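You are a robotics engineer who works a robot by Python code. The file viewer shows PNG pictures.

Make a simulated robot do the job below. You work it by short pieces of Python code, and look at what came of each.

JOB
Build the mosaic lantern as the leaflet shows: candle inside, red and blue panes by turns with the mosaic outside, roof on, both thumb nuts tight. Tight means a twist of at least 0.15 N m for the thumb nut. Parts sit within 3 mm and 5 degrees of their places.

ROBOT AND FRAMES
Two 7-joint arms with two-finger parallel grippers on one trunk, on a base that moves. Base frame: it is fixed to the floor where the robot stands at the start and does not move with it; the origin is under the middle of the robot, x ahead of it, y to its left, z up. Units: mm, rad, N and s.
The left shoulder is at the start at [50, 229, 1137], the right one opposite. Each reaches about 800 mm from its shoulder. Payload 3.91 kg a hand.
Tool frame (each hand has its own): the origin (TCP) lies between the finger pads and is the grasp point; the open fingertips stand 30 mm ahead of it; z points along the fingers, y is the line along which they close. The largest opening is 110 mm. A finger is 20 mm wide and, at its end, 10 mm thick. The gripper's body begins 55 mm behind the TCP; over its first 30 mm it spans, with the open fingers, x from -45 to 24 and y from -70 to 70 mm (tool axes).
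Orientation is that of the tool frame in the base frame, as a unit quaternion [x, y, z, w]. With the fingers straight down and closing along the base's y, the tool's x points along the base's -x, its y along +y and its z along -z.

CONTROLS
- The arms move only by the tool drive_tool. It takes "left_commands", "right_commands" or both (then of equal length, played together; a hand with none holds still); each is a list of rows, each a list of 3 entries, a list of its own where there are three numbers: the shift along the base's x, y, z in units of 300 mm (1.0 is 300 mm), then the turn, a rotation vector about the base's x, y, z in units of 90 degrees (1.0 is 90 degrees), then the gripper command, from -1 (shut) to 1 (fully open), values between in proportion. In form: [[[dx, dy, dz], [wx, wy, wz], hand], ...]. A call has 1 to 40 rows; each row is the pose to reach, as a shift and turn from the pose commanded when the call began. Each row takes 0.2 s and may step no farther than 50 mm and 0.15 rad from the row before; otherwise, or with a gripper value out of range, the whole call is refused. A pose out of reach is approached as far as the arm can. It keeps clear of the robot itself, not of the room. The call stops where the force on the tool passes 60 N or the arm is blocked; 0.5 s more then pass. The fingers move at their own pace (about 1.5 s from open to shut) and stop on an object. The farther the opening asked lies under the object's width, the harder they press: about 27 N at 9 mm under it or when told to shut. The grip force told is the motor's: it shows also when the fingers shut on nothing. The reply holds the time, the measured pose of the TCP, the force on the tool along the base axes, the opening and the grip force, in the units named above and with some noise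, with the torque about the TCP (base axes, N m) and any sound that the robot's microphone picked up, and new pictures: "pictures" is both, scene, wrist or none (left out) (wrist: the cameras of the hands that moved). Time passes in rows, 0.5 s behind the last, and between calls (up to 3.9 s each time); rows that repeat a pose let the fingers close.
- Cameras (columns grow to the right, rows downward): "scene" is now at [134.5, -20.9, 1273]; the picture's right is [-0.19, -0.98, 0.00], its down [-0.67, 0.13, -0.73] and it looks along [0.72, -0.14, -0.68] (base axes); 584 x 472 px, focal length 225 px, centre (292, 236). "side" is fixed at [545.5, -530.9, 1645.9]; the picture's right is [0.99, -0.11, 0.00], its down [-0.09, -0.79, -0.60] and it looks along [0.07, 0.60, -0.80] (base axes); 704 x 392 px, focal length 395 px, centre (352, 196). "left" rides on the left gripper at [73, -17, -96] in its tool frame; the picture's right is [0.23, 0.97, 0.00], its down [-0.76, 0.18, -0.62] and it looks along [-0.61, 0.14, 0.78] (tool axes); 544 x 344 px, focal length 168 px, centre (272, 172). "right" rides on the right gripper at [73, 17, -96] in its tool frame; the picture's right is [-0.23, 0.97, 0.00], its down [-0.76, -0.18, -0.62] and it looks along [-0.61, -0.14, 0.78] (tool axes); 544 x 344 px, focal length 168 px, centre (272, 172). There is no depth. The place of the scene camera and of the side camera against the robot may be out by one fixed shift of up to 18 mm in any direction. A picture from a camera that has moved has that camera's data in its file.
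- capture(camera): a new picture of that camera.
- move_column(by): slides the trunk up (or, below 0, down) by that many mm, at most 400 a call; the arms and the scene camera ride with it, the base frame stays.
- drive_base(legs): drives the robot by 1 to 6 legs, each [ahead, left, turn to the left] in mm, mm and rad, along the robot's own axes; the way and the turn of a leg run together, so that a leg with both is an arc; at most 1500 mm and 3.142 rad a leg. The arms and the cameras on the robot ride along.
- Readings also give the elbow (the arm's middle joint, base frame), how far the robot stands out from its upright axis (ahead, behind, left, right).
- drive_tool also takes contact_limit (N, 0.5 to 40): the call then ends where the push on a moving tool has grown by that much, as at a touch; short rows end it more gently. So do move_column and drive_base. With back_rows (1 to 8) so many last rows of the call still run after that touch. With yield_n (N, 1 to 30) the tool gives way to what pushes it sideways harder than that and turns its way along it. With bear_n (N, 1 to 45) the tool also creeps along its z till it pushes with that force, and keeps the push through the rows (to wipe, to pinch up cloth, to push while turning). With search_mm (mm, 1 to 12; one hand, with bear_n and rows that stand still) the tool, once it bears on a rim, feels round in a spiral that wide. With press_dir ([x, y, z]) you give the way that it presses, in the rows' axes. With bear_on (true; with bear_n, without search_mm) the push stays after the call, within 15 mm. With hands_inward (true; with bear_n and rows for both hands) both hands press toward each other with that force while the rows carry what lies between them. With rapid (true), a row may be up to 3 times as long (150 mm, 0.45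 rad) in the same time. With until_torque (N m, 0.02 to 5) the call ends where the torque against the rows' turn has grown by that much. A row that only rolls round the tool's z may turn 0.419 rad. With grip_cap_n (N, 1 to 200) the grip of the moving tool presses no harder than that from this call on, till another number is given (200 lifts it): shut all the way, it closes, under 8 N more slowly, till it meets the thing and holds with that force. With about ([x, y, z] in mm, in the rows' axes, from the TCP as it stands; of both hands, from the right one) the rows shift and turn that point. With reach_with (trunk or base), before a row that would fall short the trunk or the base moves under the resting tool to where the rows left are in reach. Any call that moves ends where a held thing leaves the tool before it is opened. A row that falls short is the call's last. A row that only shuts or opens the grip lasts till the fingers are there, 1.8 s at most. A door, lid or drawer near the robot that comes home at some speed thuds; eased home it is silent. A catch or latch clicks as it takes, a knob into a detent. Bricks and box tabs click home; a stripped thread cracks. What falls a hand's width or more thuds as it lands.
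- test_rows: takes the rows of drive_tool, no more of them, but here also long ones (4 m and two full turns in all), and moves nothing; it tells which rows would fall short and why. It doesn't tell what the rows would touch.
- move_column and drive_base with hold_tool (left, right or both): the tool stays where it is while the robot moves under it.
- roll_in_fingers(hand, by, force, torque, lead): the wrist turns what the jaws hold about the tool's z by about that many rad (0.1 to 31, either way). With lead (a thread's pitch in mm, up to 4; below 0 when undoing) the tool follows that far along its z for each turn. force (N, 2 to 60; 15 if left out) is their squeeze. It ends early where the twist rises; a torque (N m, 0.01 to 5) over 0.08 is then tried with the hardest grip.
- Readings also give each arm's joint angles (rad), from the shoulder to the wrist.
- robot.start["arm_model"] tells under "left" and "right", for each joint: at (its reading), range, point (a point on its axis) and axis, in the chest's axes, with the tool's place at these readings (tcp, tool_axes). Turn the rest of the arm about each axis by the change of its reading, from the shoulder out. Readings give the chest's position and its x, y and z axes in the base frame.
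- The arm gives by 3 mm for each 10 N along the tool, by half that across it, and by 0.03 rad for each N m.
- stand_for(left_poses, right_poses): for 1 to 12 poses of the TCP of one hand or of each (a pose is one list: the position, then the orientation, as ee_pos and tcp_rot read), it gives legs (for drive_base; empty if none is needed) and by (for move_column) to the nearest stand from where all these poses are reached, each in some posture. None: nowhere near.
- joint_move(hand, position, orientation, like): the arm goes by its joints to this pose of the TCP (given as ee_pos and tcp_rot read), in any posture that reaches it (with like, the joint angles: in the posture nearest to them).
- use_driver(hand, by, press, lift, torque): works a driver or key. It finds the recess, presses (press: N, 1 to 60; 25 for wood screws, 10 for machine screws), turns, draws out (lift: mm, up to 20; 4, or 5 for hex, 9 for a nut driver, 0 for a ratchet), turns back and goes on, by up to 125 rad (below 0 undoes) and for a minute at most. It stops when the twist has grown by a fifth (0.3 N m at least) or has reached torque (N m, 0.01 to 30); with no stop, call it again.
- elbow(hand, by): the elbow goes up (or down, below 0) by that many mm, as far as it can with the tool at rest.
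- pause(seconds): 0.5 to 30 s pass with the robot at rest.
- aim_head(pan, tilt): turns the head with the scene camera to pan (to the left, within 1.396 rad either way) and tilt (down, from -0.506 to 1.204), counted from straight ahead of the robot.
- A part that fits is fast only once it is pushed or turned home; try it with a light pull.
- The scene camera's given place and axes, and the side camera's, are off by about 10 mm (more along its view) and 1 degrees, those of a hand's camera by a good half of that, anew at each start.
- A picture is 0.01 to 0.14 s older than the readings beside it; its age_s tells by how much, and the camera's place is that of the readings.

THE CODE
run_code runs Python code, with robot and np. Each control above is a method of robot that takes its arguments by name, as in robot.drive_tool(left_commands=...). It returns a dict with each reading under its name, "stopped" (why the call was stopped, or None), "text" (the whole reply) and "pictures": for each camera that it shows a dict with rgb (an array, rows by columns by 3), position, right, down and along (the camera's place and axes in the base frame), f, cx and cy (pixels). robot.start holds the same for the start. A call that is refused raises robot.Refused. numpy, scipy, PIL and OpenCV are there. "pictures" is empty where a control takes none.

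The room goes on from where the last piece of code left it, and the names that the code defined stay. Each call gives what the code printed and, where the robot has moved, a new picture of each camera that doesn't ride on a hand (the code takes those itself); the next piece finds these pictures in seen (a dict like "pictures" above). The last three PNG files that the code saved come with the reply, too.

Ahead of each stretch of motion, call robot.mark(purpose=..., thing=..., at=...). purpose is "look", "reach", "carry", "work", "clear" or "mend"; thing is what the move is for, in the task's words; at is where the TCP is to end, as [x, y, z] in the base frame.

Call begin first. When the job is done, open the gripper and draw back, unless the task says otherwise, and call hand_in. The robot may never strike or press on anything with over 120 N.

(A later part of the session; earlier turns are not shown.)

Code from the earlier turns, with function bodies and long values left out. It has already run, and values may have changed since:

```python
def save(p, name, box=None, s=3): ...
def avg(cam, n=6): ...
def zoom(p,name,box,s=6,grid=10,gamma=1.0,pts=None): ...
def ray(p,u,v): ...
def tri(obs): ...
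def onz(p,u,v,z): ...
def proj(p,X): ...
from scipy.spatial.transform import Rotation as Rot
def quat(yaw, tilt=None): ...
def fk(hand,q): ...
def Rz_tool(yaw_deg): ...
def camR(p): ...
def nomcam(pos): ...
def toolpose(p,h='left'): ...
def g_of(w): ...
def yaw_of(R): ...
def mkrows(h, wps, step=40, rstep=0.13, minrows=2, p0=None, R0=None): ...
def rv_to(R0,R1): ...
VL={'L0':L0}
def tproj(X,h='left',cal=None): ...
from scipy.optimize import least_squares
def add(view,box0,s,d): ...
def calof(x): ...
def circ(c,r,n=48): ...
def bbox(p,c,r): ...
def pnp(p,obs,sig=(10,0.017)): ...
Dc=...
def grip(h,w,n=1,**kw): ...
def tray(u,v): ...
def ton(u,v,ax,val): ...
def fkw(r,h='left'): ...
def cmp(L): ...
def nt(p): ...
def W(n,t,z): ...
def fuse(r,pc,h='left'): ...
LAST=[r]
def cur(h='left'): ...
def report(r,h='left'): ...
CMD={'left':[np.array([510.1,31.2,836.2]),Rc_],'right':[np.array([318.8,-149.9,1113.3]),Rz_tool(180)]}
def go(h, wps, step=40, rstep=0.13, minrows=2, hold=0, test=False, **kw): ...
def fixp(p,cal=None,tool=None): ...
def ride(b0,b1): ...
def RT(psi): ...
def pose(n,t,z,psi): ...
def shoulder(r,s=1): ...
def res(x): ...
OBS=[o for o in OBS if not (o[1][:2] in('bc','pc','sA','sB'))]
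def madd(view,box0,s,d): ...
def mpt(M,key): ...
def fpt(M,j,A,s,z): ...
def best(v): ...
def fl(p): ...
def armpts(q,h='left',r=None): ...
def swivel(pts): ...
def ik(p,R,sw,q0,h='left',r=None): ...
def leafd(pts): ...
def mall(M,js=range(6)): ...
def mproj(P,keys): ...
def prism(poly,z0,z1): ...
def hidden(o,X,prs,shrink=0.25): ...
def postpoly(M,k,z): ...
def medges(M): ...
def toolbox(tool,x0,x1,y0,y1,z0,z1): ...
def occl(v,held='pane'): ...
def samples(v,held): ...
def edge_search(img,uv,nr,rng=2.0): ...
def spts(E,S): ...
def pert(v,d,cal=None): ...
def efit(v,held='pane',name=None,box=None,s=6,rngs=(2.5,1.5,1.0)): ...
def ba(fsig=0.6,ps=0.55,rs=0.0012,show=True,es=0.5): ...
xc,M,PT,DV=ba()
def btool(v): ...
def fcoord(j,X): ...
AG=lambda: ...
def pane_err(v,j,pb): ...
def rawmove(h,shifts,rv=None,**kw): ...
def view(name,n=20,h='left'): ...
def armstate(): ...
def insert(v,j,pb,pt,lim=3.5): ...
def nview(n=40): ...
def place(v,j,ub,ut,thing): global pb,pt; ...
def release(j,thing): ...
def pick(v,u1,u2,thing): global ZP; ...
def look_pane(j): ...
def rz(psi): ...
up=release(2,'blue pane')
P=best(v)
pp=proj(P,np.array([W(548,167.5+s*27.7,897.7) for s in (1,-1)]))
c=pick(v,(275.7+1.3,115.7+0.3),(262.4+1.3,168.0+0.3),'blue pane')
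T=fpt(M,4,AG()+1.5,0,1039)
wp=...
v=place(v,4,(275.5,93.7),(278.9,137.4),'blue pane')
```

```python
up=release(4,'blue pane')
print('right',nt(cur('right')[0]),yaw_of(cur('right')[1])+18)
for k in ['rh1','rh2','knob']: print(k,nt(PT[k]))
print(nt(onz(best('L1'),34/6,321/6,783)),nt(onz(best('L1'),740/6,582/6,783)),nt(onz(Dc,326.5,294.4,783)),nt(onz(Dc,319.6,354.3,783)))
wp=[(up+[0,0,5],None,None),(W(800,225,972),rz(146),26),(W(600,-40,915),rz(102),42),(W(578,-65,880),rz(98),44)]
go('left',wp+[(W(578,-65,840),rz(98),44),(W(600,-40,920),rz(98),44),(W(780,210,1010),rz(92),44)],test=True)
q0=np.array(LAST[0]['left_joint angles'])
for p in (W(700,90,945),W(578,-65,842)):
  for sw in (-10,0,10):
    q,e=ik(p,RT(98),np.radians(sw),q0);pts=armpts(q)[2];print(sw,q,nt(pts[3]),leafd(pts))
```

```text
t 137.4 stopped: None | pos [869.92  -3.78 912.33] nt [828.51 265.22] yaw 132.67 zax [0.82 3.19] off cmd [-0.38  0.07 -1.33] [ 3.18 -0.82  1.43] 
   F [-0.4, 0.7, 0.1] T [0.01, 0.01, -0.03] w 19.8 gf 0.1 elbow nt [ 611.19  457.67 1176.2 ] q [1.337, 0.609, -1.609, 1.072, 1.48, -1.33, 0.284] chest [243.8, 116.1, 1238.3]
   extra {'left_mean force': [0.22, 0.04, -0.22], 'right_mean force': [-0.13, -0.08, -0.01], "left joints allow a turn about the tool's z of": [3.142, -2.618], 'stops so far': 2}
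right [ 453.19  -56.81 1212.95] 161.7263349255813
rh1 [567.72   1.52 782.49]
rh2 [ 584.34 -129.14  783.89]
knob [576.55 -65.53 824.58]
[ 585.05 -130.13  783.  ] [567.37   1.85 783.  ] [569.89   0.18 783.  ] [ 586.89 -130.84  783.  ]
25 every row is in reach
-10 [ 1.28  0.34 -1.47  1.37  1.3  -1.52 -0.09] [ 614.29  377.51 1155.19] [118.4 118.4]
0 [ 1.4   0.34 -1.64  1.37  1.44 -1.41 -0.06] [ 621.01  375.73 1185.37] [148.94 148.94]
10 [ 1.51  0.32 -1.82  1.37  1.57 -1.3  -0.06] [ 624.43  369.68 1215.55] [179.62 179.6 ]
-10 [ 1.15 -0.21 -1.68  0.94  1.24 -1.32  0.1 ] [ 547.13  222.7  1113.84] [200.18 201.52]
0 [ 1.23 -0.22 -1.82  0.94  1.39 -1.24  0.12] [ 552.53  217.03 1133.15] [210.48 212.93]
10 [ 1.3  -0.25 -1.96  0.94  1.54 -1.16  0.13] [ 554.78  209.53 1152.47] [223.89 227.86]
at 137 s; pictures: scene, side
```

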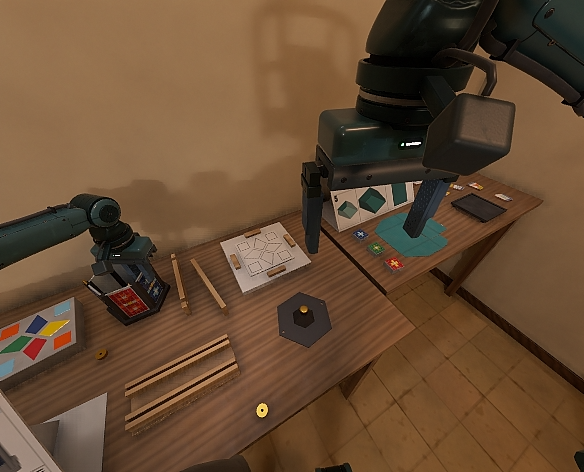

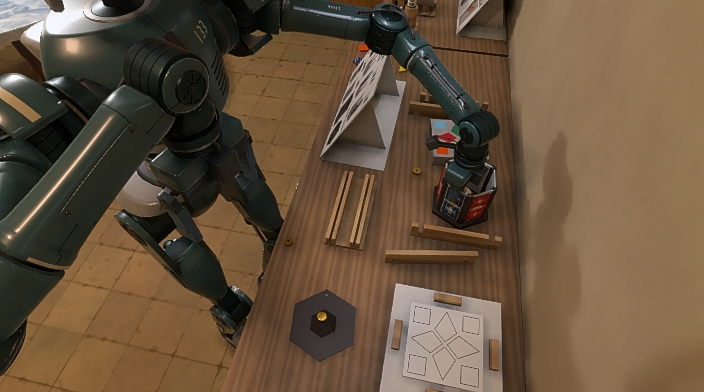

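```python
robot.mark(purpose='reach',thing='roof',at=fl(W(576.5,-64.5,880)))
wp=[(up+[0,0,5],None,None),(W(800,225,975),rz(146),26),(W(610,-25,925),rz(103),42),(W(576.5,-64.5,880),rz(97.6),44)]
r=go('left',wp);armstate()
v=nview(40);print(v)
zoom(VL[v],'a.png',(170,20,370,220),6,gamma=0.6)
```

```text
t 140.7 stopped: None | pos [ 526.04 -239.85  878.87] nt [574.41 -65.55] yaw 79.45 zax [ 5.49 -0.89] off cmd [-2.32 -0.35 -1.13] [-0.89 -5.49 -2.57] 
   F [-0.1, -1.1, 0.4] T [-0.03, -0.02, 0.02] w 44.2 gf 0.1 elbow nt [ 564.81  222.42 1144.9 ] q [1.264, -0.182, -1.735, 1.054, 1.349, -1.335, 0.166] chest [243.8, 116.2, 1237.8]
   extra {"left joints allow a turn about the tool's z of": [3.142, -2.967], 'stops so far': 2}
swivel -4 leaflet dist [205.52 207.5 ]
L41
at 141 s; pictures: scene, side, a.png
```

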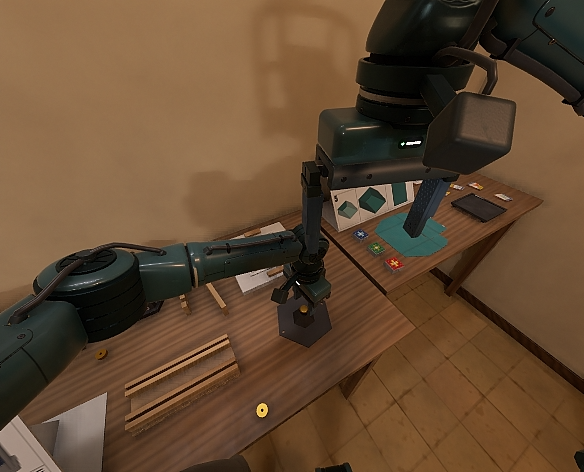

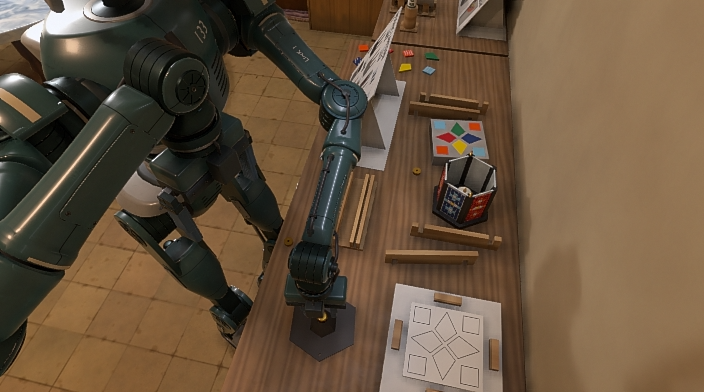

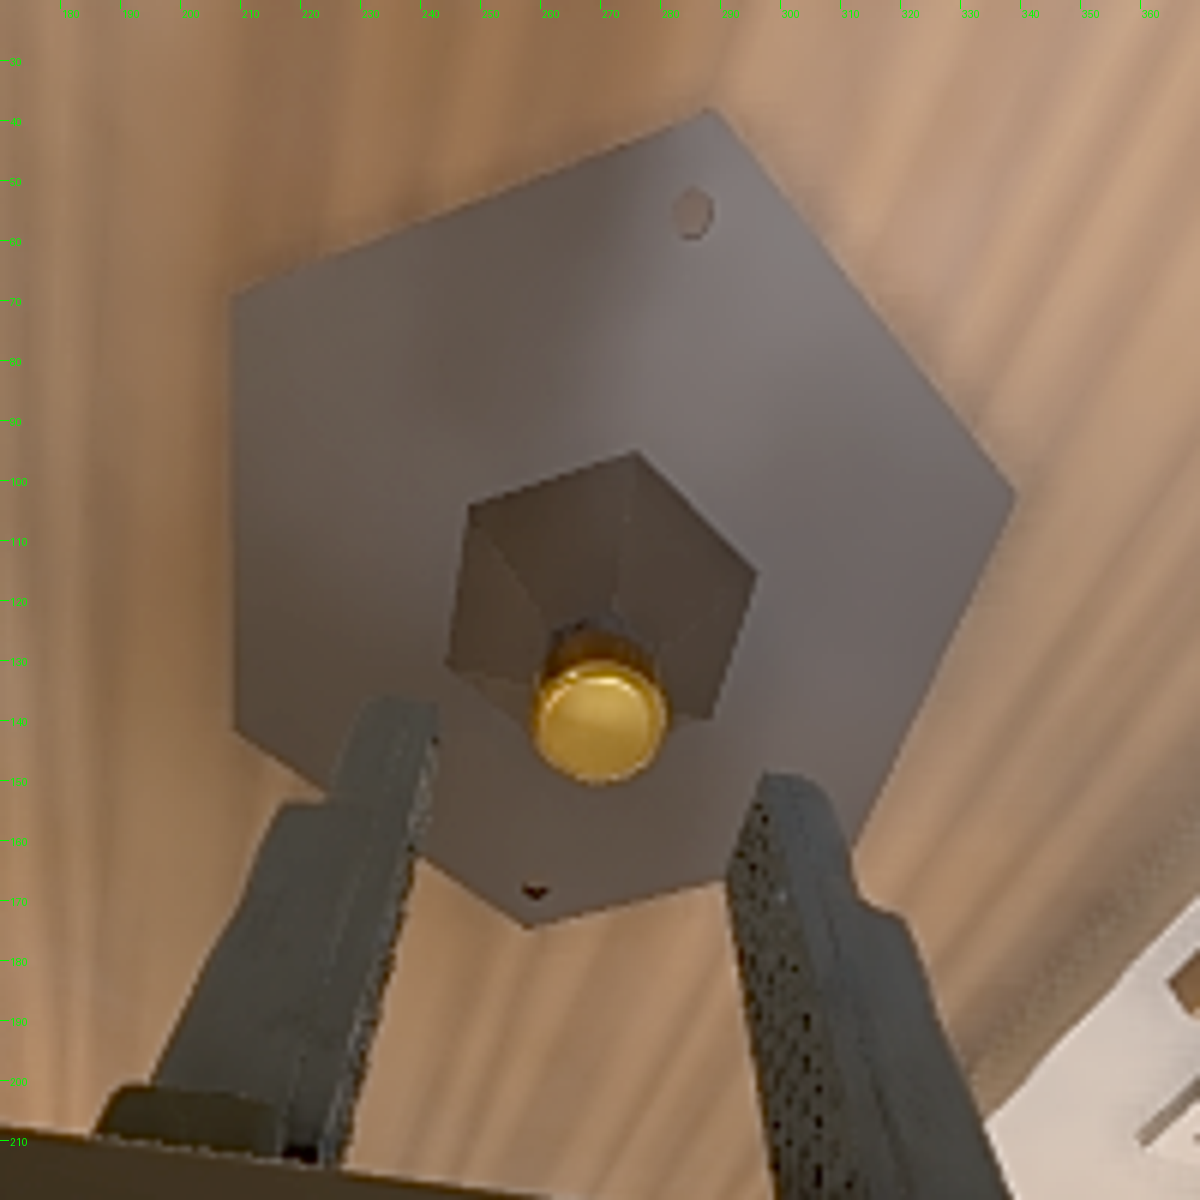

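```python
def rpt(x,R,k):
    a=np.radians(x[3]+60*k);return W(x[0]+R*np.cos(a),x[1]+R*np.sin(a),x[2])
P=best('L41');z6=lambda x,y:np.array([170+x/6,20+y/6])
RO=[('c',0,z6(713,107)),('c',1,z6(229,297)),('c',2,z6(235,731)),('c',3,z6(527,928)),('c',5,z6(1017,494)),('h',0,z6(692.5,213)),('h',3,z6(535.5,892)),('p',0,z6(637,451)),('p',1,z6(469,507)),('p',2,z6(445,664)),('p',4,z6(710,718)),('p',5,z6(757,573))]
s=least_squares(lambda x:np.concatenate([proj(P,rpt(x,{'c':x[4],'h':M['Rs'],'p':x[5]}[t],k))-uv for t,k,uv in RO]),[576,-65,783,97,77,33]);print(s.x,np.abs(s.fun).max());RF=s.x
P1=best('L1')
s=least_squares(lambda x:np.r_[bbox(P,W(RF[0],RF[1],x[0]),x[1])-np.r_[z6(532,660),z6(667,783)],bbox(P1,W(576.5,-64.5,x[2]),x[1])[2]-342/6,bbox(P1,W(576.5,-64.5,x[3]),x[1])[2]-378/6,bbox(P1,W(576.5,-64.5,x[4]),x[1])[0]-143/6,bbox(P,W(RF[0],RF[1],x[5]),x[1])[1]-z6(0,632)[1]],[825,11,812,805,825,812]);print('top,r,bottom,pyr top,top,bottom',s.x,s.fun)
print('hole dia',np.linalg.norm(onz(P,*z6(671,213),783)-onz(P,*z6(714,213),783)),np.linalg.norm(onz(P,*z6(692,187),783)-onz(P,*z6(692,240),783)))
```

```text
[575.79 -66.05 782.46  97.81  79.36  31.47] 0.49948953306753197
top,r,bottom,pyr top,top,bottom [824.57  10.91 813.31 805.35 824.34 813.75] [-0.31  0.07 -0.18 -0.07 -0.   -0.    0.    0.  ]
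hole dia 6.5924184986522 6.6940700630874055
at 141 s; pictures: none, as the robot has not moved
```

```python
tg=W(RF[0],RF[1],841)
robot.mark(purpose='reach',thing='roof',at=fl(tg))
c=CMD['left'][0]+tg-btool('L41')[0]
r=go('left',[(c,rz(97.9),34)],step=18)
r=grip('left',0,grip_cap_n=24);ZR=cur()[0][2]
v=nview(20);zoom(VL[v],'b.png',(170,20,370,220),4,gamma=0.6)
assert 18<r['left_width']<24
T=W(M['n'],M['t'],ZR+(931-779))
robot.mark(purpose='carry',thing='roof',at=fl(T))
wp=[(c+[0,0,35],None,None),(W(620,0,955),rz(96),None),(W(740,160,1005),rz(93),None),(W(840,296,1006),rz(91),None),(T,rz(90+M['al']),None)]
r=go('left',wp,step=32);armstate()
v=nview(40);print(v)
zoom(VL[v],'a.png',(170,10,370,220),6,gamma=0.6,pts=mproj(best(v),[('st',1),('sb',1),('bc',1),('bc',2),('bc',0),('pb',1),('pb',2)]))
```

```text
t 142.0 stopped: None | pos [ 529.15 -240.01  840.39] nt [577.42 -64.75] yaw 80.01 zax [3.09 2.26] off cmd [-0.37  0.37 -1.74] [ 2.25 -3.09  1.87] 
   F [0.3, 0.3, -0.3] T [0.0, 0.0, 0.0] w 35.8 gf 0.1 elbow nt [ 557.31  221.25 1123.7 ] q [1.187, -0.211, -1.759, 0.946, 1.314, -1.276, 0.119] chest [243.8, 116.1, 1237.8]
   extra {"left joints allow a turn about the tool's z of": [3.142, -2.967], 'stops so far': 2}
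t 142.9 stopped: None | pos [ 528.75 -239.95  840.44] nt [577.02 -64.82] yaw 79.97 zax [2.8  2.04] off cmd [-0.77  0.44 -1.69] [ 2.04 -2.8   1.19] 
   F [-0.8, -0.3, 0.2] T [0.03, -0.03, -0.03] w 21.1 gf 22.7 elbow nt [ 557.31  221.25 1123.7 ] q [1.187, -0.211, -1.759, 0.948, 1.314, -1.276, 0.119] chest [243.8, 116.1, 1237.8]
   extra {'left_mean force': [-0.29, -0.21, 0.09], 'right_mean force': [-0.04, 0.24, -0.07], "left joints allow a turn about the tool's z of": [3.142, -2.967], 'stops so far': 2}
t 147.2 stopped: None | pos [914.26  36.07 990.79] nt [858.37 316.83] yaw 72.63 zax [-1.06 -1.12] off cmd [ 0.22  0.28 -1.65] [-1.12  1.06  0.35] 
   F [0.2, -0.9, -2.8] T [0.04, -0.01, -0.02] w 21.1 gf 22.5 elbow nt [ 609.62  485.13 1213.7 ] q [1.457, 0.698, -1.564, 1.033, 1.531, -1.47, -0.904] chest [244.0, 114.6, 1239.9]
   extra {"left joints allow a turn about the tool's z of": [2.094, -3.84], 'stops so far': 2}
swivel 1 leaflet dist [171.68 171.13]
L43
at 147 s; pictures: scene, side, b.png, a.png
```

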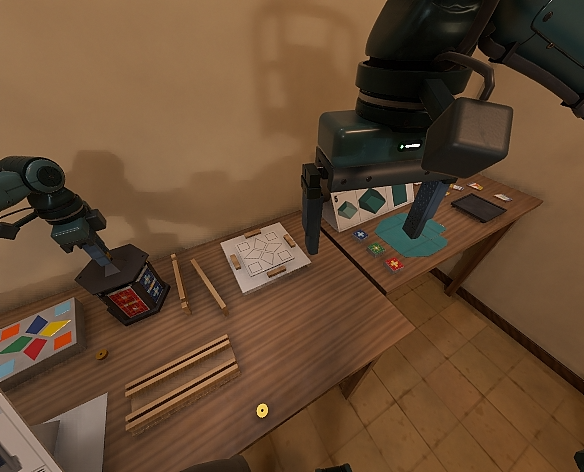

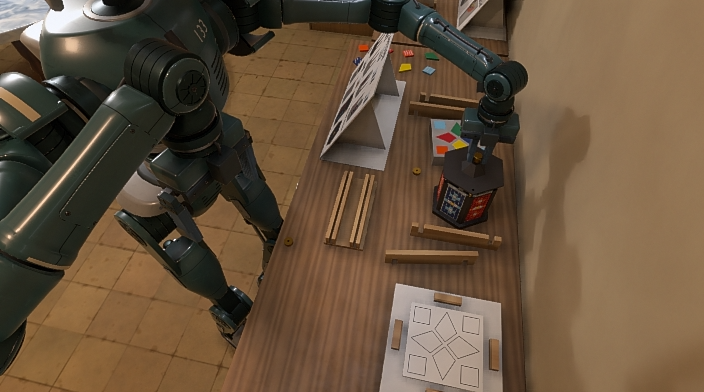

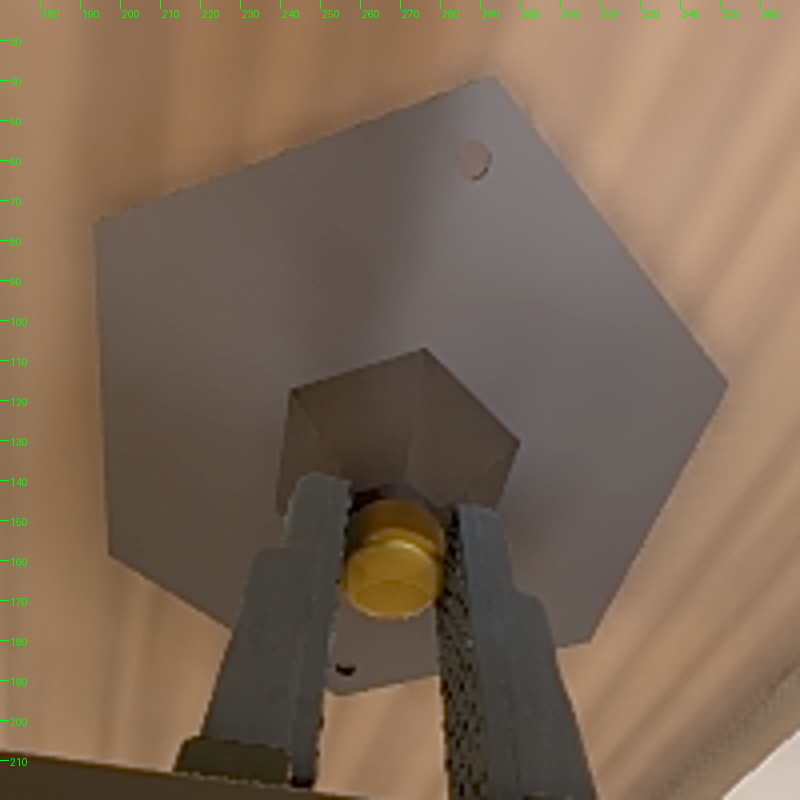

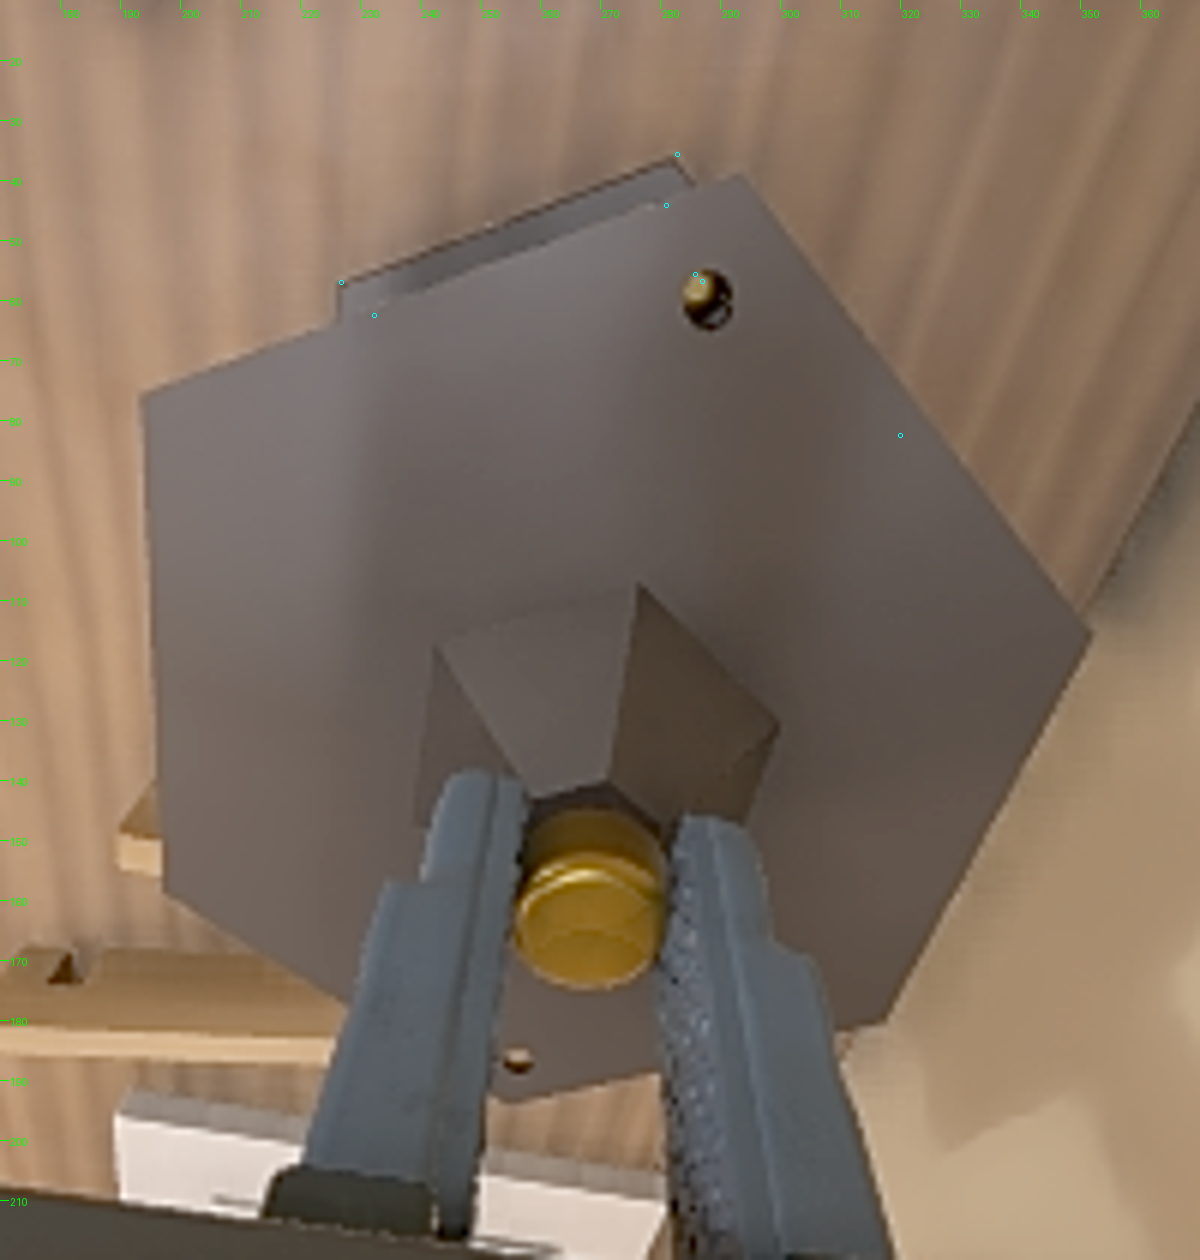

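```python
def pfit(v,obs,sig=0.35):
    f=lambda d:np.r_[np.concatenate([(proj(pert(v,d),X)-uv)/sig for X,uv in obs]),d[:3]/[1,1,0.25],d[3:]/[0.001,0.001,0.0015]]
    s=least_squares(f,np.zeros(6),x_scale=[1,1,1,.005,.005,.005]);DV[v]=s.x;print(v,'corr',nt(s.x[:3]),s.x[3:]*1000,'res',s.fun[:-6]*sig)
z6=lambda x,y:np.array([170+x/6,10+y/6])
pfit('L43',[(mpt(M,('bc',1)),z6(674,158)),(mpt(M,('bc',2)),z6(338,286)),(mpt(M,('st',1)),z6(700,285))])
RO=[('c',0,z6(740,172)),('c',1,z6(140,397)),('c',2,z6(164,890)),('c',3,z6(507,1105)),('c',4,z6(885,1022)),('c',5,z6(1093,635)),('h',0,z6(707.5,299.5)),('h',3,z6(517,1062)),('p',0,z6(638,581)),('p',5,z6(780,722))]
TP=fixp(VL['L43'],tool=(np.zeros(3),np.eye(3)))
def rtool(x,R,k):
    a=np.radians(60*k);return x[:3]+Rot.from_rotvec(x[3:6]).apply([R*np.cos(a),-R*np.sin(a),0])
s=least_squares(lambda x:np.concatenate([proj(TP,rtool(x,{'c':79.36,'h':M['Rs'],'p':31.47}[t],k))-uv for t,k,uv in RO]),[0,0,58,0,0,0]);print(s.x[:3],np.degrees(s.x[3:]),np.abs(s.fun).max());RTL=s.x
t,R=btool('L43')
eA=mpt(M,('st',1))-(t+R@rtool(RTL,M['Rs'],0));eB=mpt(M,('st',4))-(t+R@rtool(RTL,M['Rs'],3));print(nt(eA),nt(eB))
zoom(VL['L43'],'a.png',(270,28,302,72),22,grid=5,gamma=0.6,pts=np.r_[mproj(best('L43'),[('st',1),('bc',1)]),proj(best('L43'),circ(mpt(M,('st',1))-[0,0,1.5],2.6,12))])
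```

```text
L43 corr [ 0.36  0.51 -0.02] [ 0.23 -0.39 -0.13] res [ 0.19 -0.19  0.24 -0.1  -0.2   0.12]
[-1.16 -0.26 58.23] [0.03 0.03 0.18] 0.2739705502435612
[ -0.41   0.38 -11.43] [ -0.02   0.39 -11.5 ]
at 147 s; pictures: a.png
```

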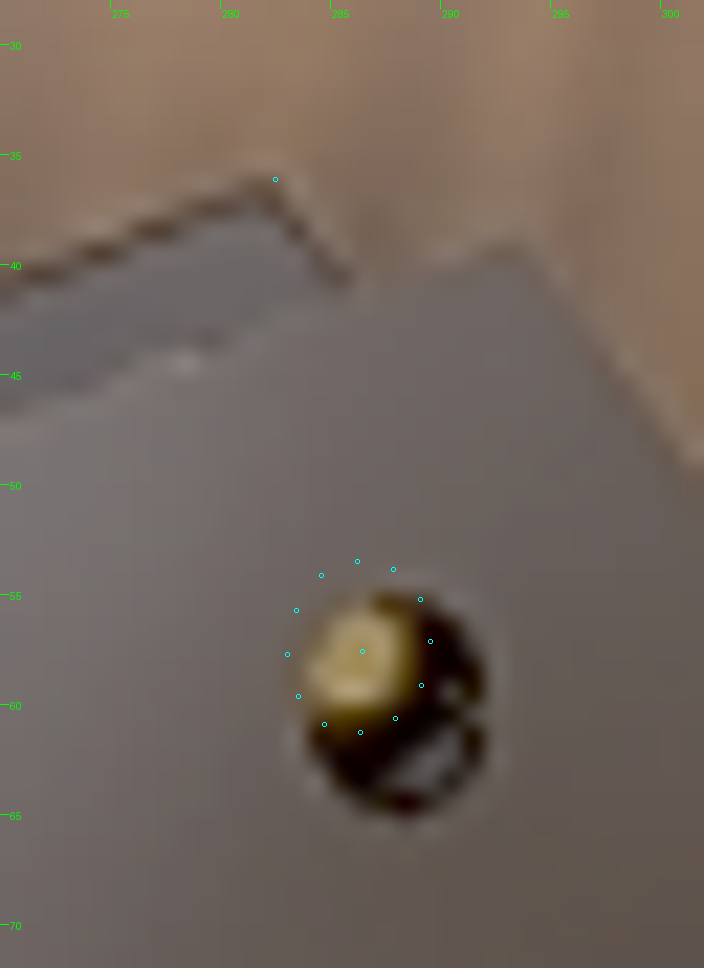

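```python
e=(eA+eB)/2;e[2]=0
robot.mark(purpose='carry',thing='roof',at=fl(cur()[0]+e-[0,0,21]))
d=np.linspace(0,25,14)[1:]
r=rawmove('left',[e*min(1,z/4)-[0,0,z] for z in d],[[0,0,0.002*min(1,z/4)] for z in d],contact_limit=5)
v=nview(40);print(v,'roof top z',cur()[0][2]-58.2)
zoom(VL[v],'a.png',(170,10,370,220),6,gamma=0.6)
Dn=avg('side',30);zoom(Dn,'b.png',(420,125,520,235),9,gamma=0.6)
```

```text
t 150.4 stopped: stopped in row 13 (left hand): the force on the tool changed by as much as was asked; the commanded pose now lies on the row's line, as far along as the tool got | pos [914.9   36.21 970.33] nt [858.93 317.16] yaw 72.72 zax [ 1.93 -1.46] off cmd [ 0.94 -0.01 -1.65] [-1.46 -1.93 -0.15] 
   F [-1.2, -0.8, -2.1] T [-0.04, -0.07, 0.03] w 21.1 gf 23.3 elbow nt [ 609.71  480.32 1203.2 ] q [1.419, 0.688, -1.56, 1.014, 1.515, -1.433, -0.909] chest [243.9, 114.6, 1239.8]
   extra {"left joints allow a turn about the tool's z of": [2.094, -3.84], 'stops so far': 2, 'stopped in row 13 (left hand)': "the force on the tool changed by as much as was asked; the commanded pose now lies on the row's line, as far along as the tool got"}
L44 roof top z 912.1315619894079
at 150 s; pictures: scene, side, a.png, b.png
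```

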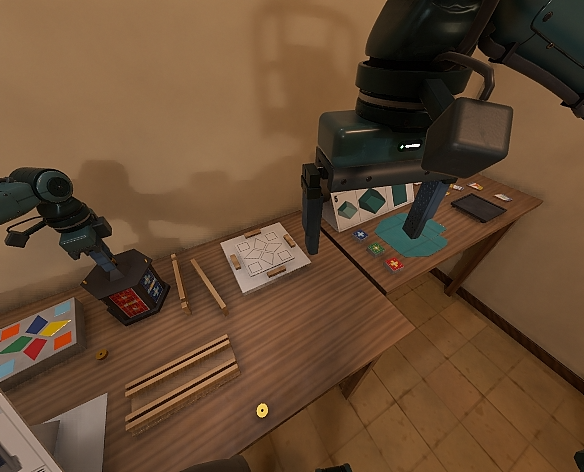

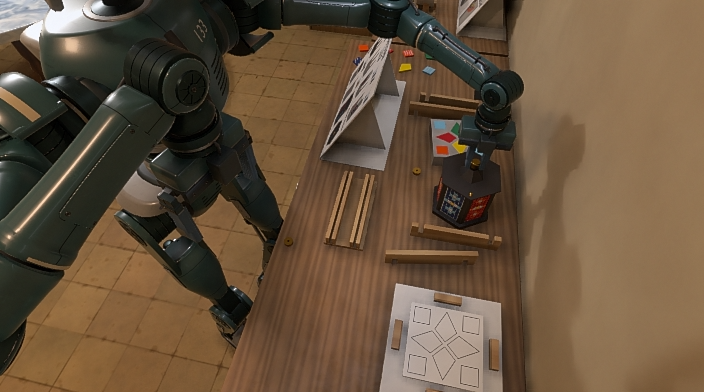

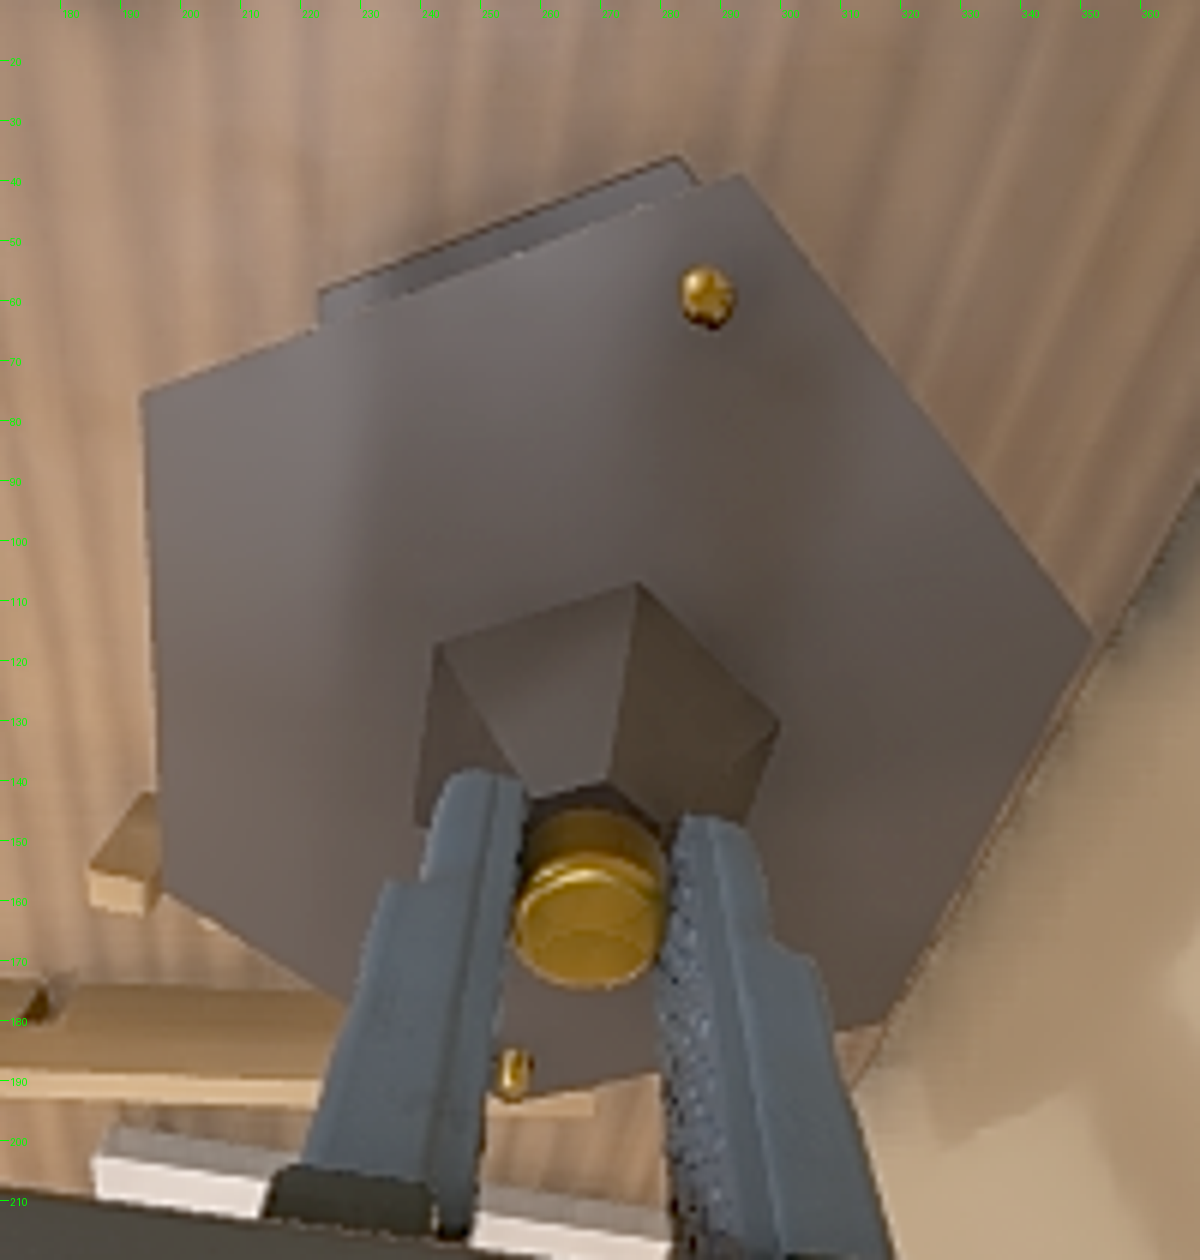

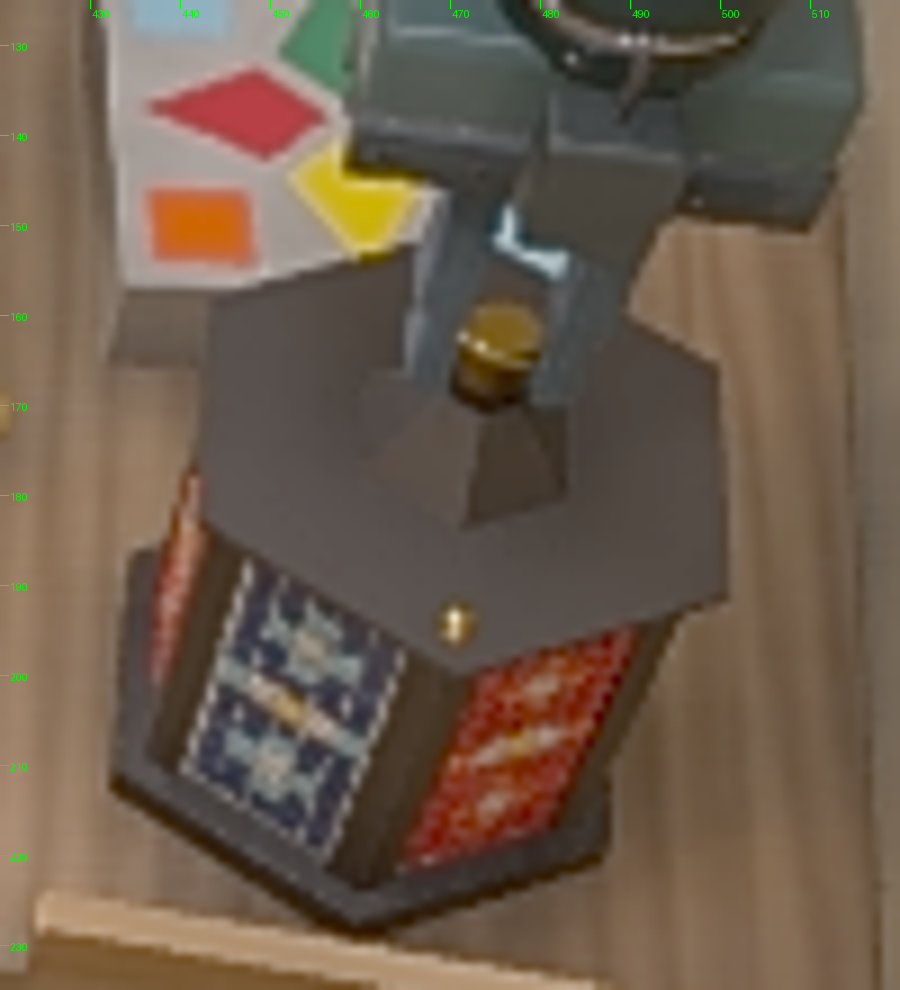

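```python
P=best('L37');print('box corner',[nt(onz(P,60+371/3,328/3,z)) for z in (808,818)],nt(onz(P,60+412/3,302/3,778.5)))
print('nut2',nt(tri([(best(v),u,w) for v,n_,u,w in OBS if n_=='nut2' and v!='L4'])[0]),'nut1',nt(tri([(best(v),u,w) for v,n_,u,w in OBS if n_=='nut1'])[0]))
q0=np.array(LAST[0]['left_joint angles'])
for z in (975,810):
  for sw in (0,15,30,45,60):
    q,e=ik(W(734.3,408.5,z),RT(180),np.radians(sw),q0);pts=armpts(q)[2];print(z,sw,q,nt(pts[3]),leafd(pts))
zoom(VL['L9'],'a.png',(310,80,380,145),14,gamma=0.9)
n2=tri([(best(v),u,w) for v,n_,u,w in OBS if n_=='nut2' and v!='L4'])[0]
P=best('L28');n2b=onz(P,60+1139/3,312/3,n2[2])
zoom(VL['L28'],'b.png',(415,83,460,123),22,grid=5,gamma=0.8,pts=proj(P,np.r_[circ(n2b,12,16),circ([n2b[0],n2b[1],778.5],12,16)]))
zoom(VL['L17'],'c.png',(82,168,118,200),24,grid=5,gamma=0.9)
```

```text
box corner [array([770.21, 447.27, 808.  ]), array([776.07, 445.81, 818.  ])] [775.28 443.87 778.5 ]
nut2 [734.47 407.91 791.25] nut1 [443.77 115.14 791.42]
975 0 [ 1.24  1.21 -1.39  1.73  1.43 -1.46  0.84] [ 520.37  616.74 1201.13] [180.69 145.43]
975 15 [ 1.77  1.18 -2.06  1.73  1.6  -1.26  0.85] [ 530.72  609.81 1257.  ] [228.41 168.45]
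975 30 [ 2.1   1.05 -2.53  1.73  1.77 -1.06  0.82] [ 541.17  588.43 1309.07] [275.1  179.42]
975 45 [ 2.25  0.87 -2.83  1.73  1.98 -0.86  0.75] [ 550.99  554.06 1353.78] [304.68 182.05]
975 60 [ 2.31  0.68 -3.04  1.73  2.26 -0.69  0.6 ] [ 559.52  509.04 1388.08] [319.53 182.04]
810 0 [ 0.78  1.01 -1.22  1.45  1.2  -1.19  0.76] [ 520.49  584.82 1116.75] [112.01  28.89]
810 15 [ 1.11  1.03 -1.7   1.45  1.37 -1.03  0.81] [ 544.89  579.73 1158.85] [131.87  54.48]
810 30 [ 1.41  0.97 -2.15  1.45  1.55 -0.85  0.84] [ 568.29  562.23 1198.08] [161.69  76.04]
810 45 [ 1.61  0.85 -2.51  1.45  1.76 -0.68  0.81] [ 589.13  533.52 1231.76] [192.2   90.97]
810 60 [ 1.72  0.7  -2.79  1.45  2.04 -0.51  0.71] [ 605.96  495.55 1257.62] [216.97 100.65]
at 150 s; pictures: a.png, b.png, c.png
```

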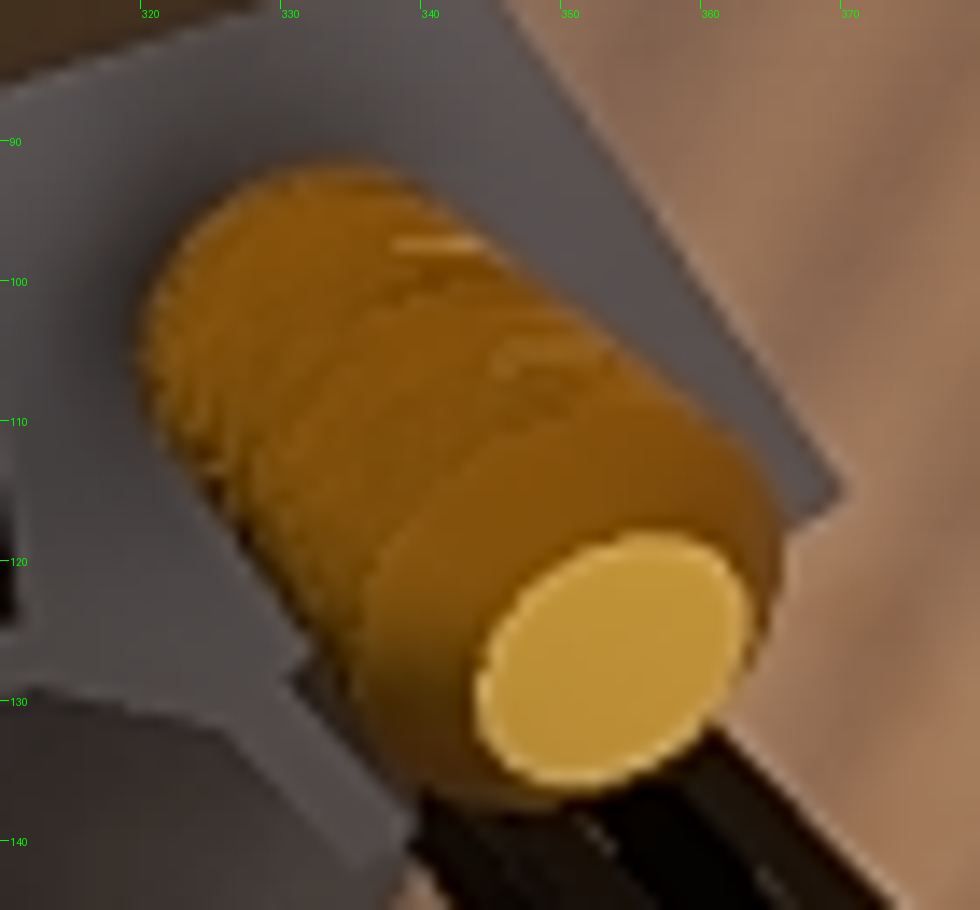

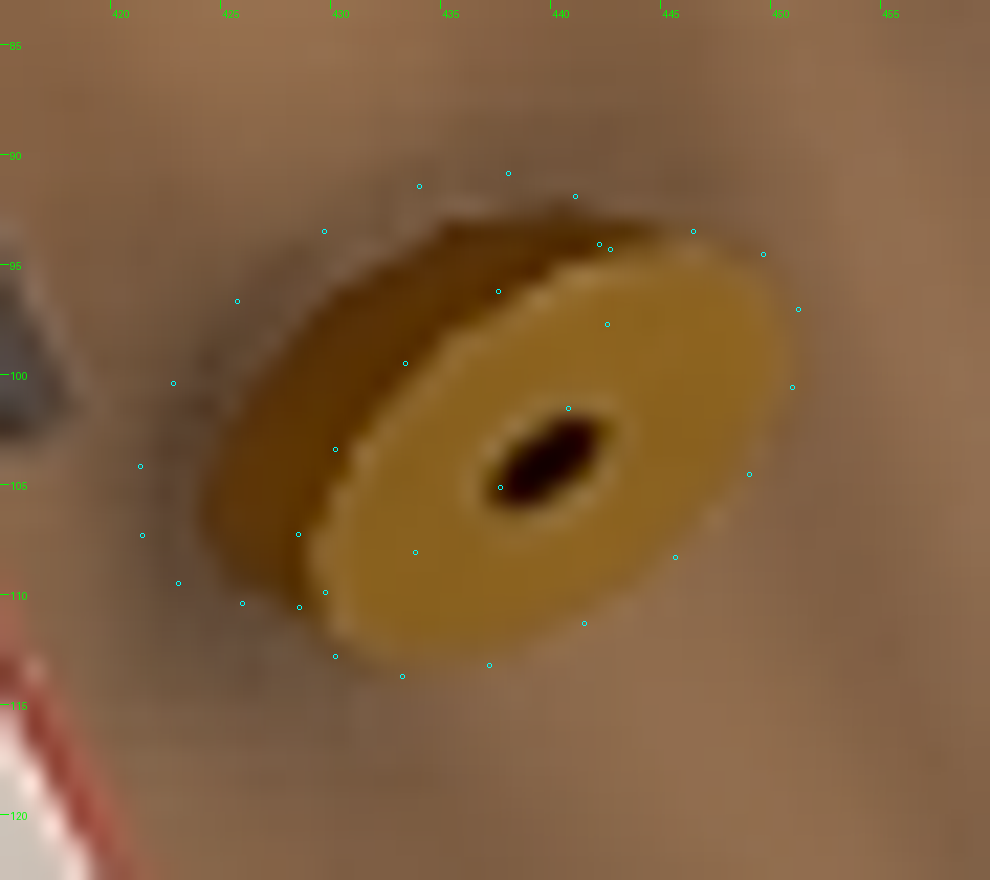

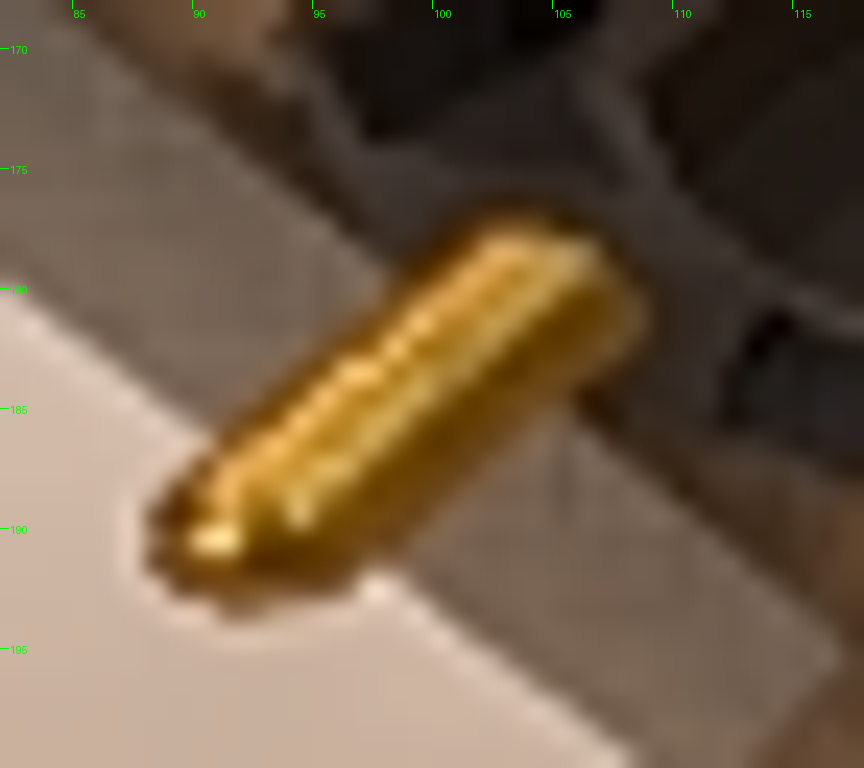

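```python
c=CMD['left'][0].copy()
robot.mark(purpose='clear',thing='roof',at=fl(c+[0,0,30]))
r=grip('left',38)
robot.mark(purpose='reach',thing='thumb nut',at=fl(W(734.5,408,925)))
wp=[(c+[0,0,28],None,None),(W(820,345,1005),rz(96),None),(W(745,401,975),rz(108),None),(W(734.5,408,925),rz(110),None)]
r=go('left',wp,step=35);armstate()
r=robot.elbow(hand='left',by=125);report(r);armstate()
v=nview(30);print(v);P=best(v)
zoom(VL[v],'a.png',(100,0,444,230),4,gamma=0.7,pts=proj(P,n2[None]))
```

```text
t 151.0 stopped: None | pos [915.02  36.21 970.5 ] nt [859.04 317.19] yaw 72.68 zax [ 2.14 -1.66] off cmd [ 1.06 -0.02 -1.49] [-1.66 -2.14 -0.74] 
   F [-0.2, -0.4, -0.2] T [0.0, 0.02, 0.04] w 38.0 gf 0.2 elbow nt [ 609.71  480.32 1203.2 ] q [1.419, 0.688, -1.56, 1.014, 1.515, -1.433, -0.911] chest [243.8, 114.6, 1239.9]
   extra {'left_mean force': [0.04, -0.04, -0.8], 'right_mean force': [-0.09, -0.06, 0.08], "left joints allow a turn about the tool's z of": [2.094, -3.84], 'stops so far': 2}
t 153.1 stopped: None | pos [824.73 161.4  923.75] nt [734.49 408.36] yaw 92.04 zax [ 0.49 -0.26] off cmd [ 0.1   0.35 -1.25] [-0.26 -0.49  0.69] 
   F [0.0, 1.5, 0.7] T [0.02, 0.0, 0.0] w 38.0 gf 0.0 elbow nt [ 529.05  610.15 1201.  ] q [1.3, 1.176, -1.621, 1.679, 1.429, -1.283, -0.377] chest [244.1, 116.0, 1238.5]
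   extra {"left joints allow a turn about the tool's z of": [2.618, -3.316], 'stops so far': 2}
swivel 8 leaflet dist [176.8  119.25]
t 154.7 stopped: None | pos [824.71 160.92 924.12] nt [734.62 407.89] yaw 91.95 zax [ 1.76 -1.2 ] off cmd [ 0.08 -0.14 -0.88] [-1.2  -1.76 -0.86] 
   F [-0.4, 0.8, 0.1] T [-0.02, -0.02, 0.0] w 38.0 gf 0.0 elbow nt [ 557.54  576.19 1292.3 ] q [1.96, 0.995, -2.545, 1.677, 1.749, -0.918, -0.386] chest [243.2, 114.9, 1239.8]
   extra {'left hand out of reach, approached as far as the arm can': 'row 1', 'stops so far': 2}
swivel 35 leaflet dist [256.1 145.2]
L45
at 155 s; pictures: scene, side, a.png
```

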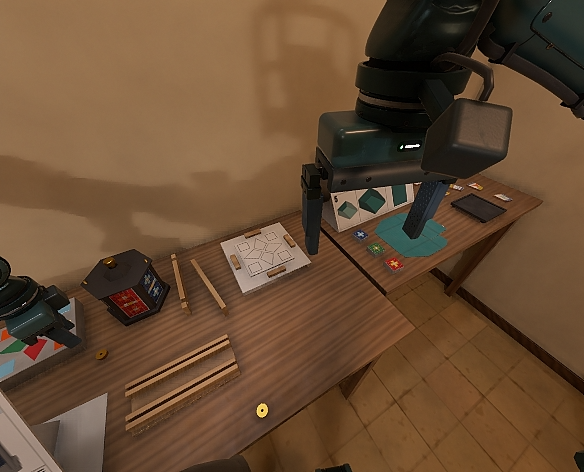

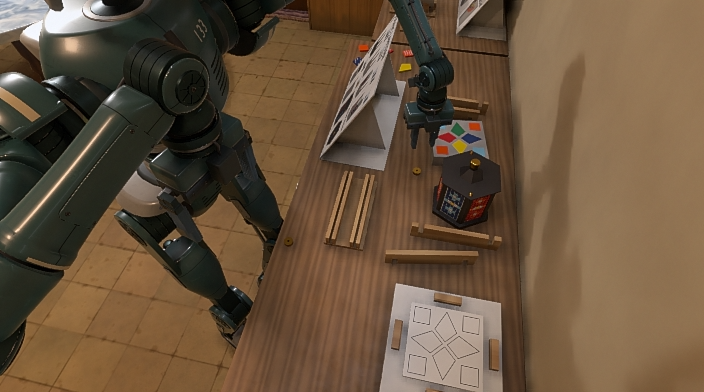

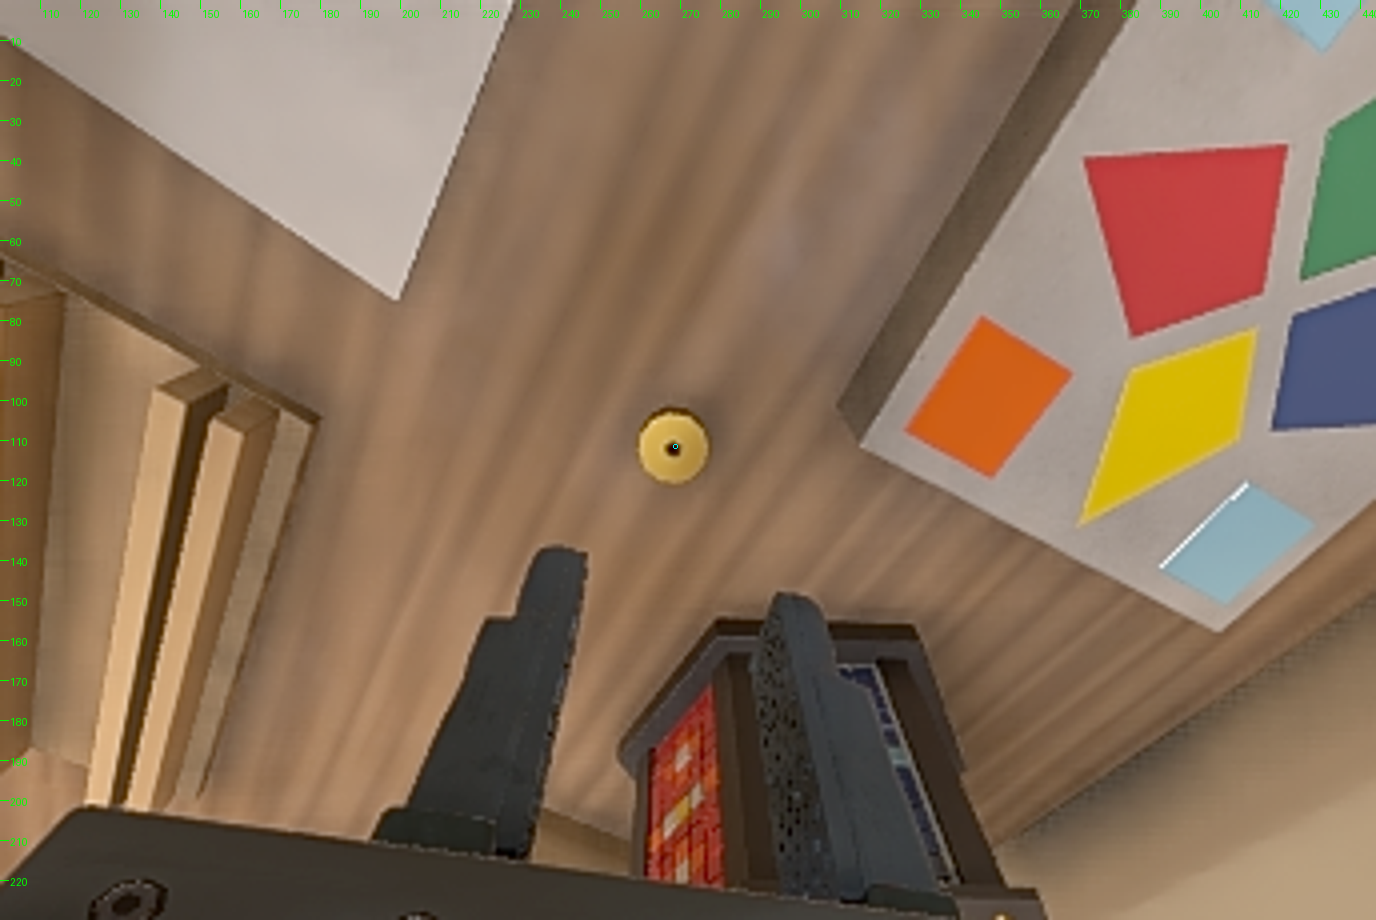

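```python
robot.mark(purpose='reach',thing='thumb nut',at=fl(W(734.2,407.6,812)))
r=go('left',[(W(734.2,407.6,829),None,34)],step=22);armstate()
v=nview(30);print(v);P=best(v)
zoom(VL[v],'a.png',(235,120,305,185),14,grid=5,gamma=0.7,pts=proj(P,np.r_[n2[None],circ(n2,11,12)]))
```

```text
t 156.2 stopped: None | pos [824.92 160.94 827.25] nt [734.81 407.97] yaw 91.96 zax [-0.37  0.67] off cmd [ 0.7   0.17 -1.75] [ 0.67  0.37 -0.65] 
   F [0.0, 0.3, 0.5] T [0.01, 0.03, 0.01] w 35.1 gf 0.0 elbow nt [ 569.18  568.19 1213.6 ] q [1.482, 0.981, -2.203, 1.491, 1.573, -0.864, -0.377] chest [243.4, 115.1, 1240.2]
   extra {"left joints allow a turn about the tool's z of": [2.618, -3.316], 'stops so far': 2}
swivel 31 leaflet dist [175.3   85.86]
L46
at 156 s; pictures: scene, side, a.png
```

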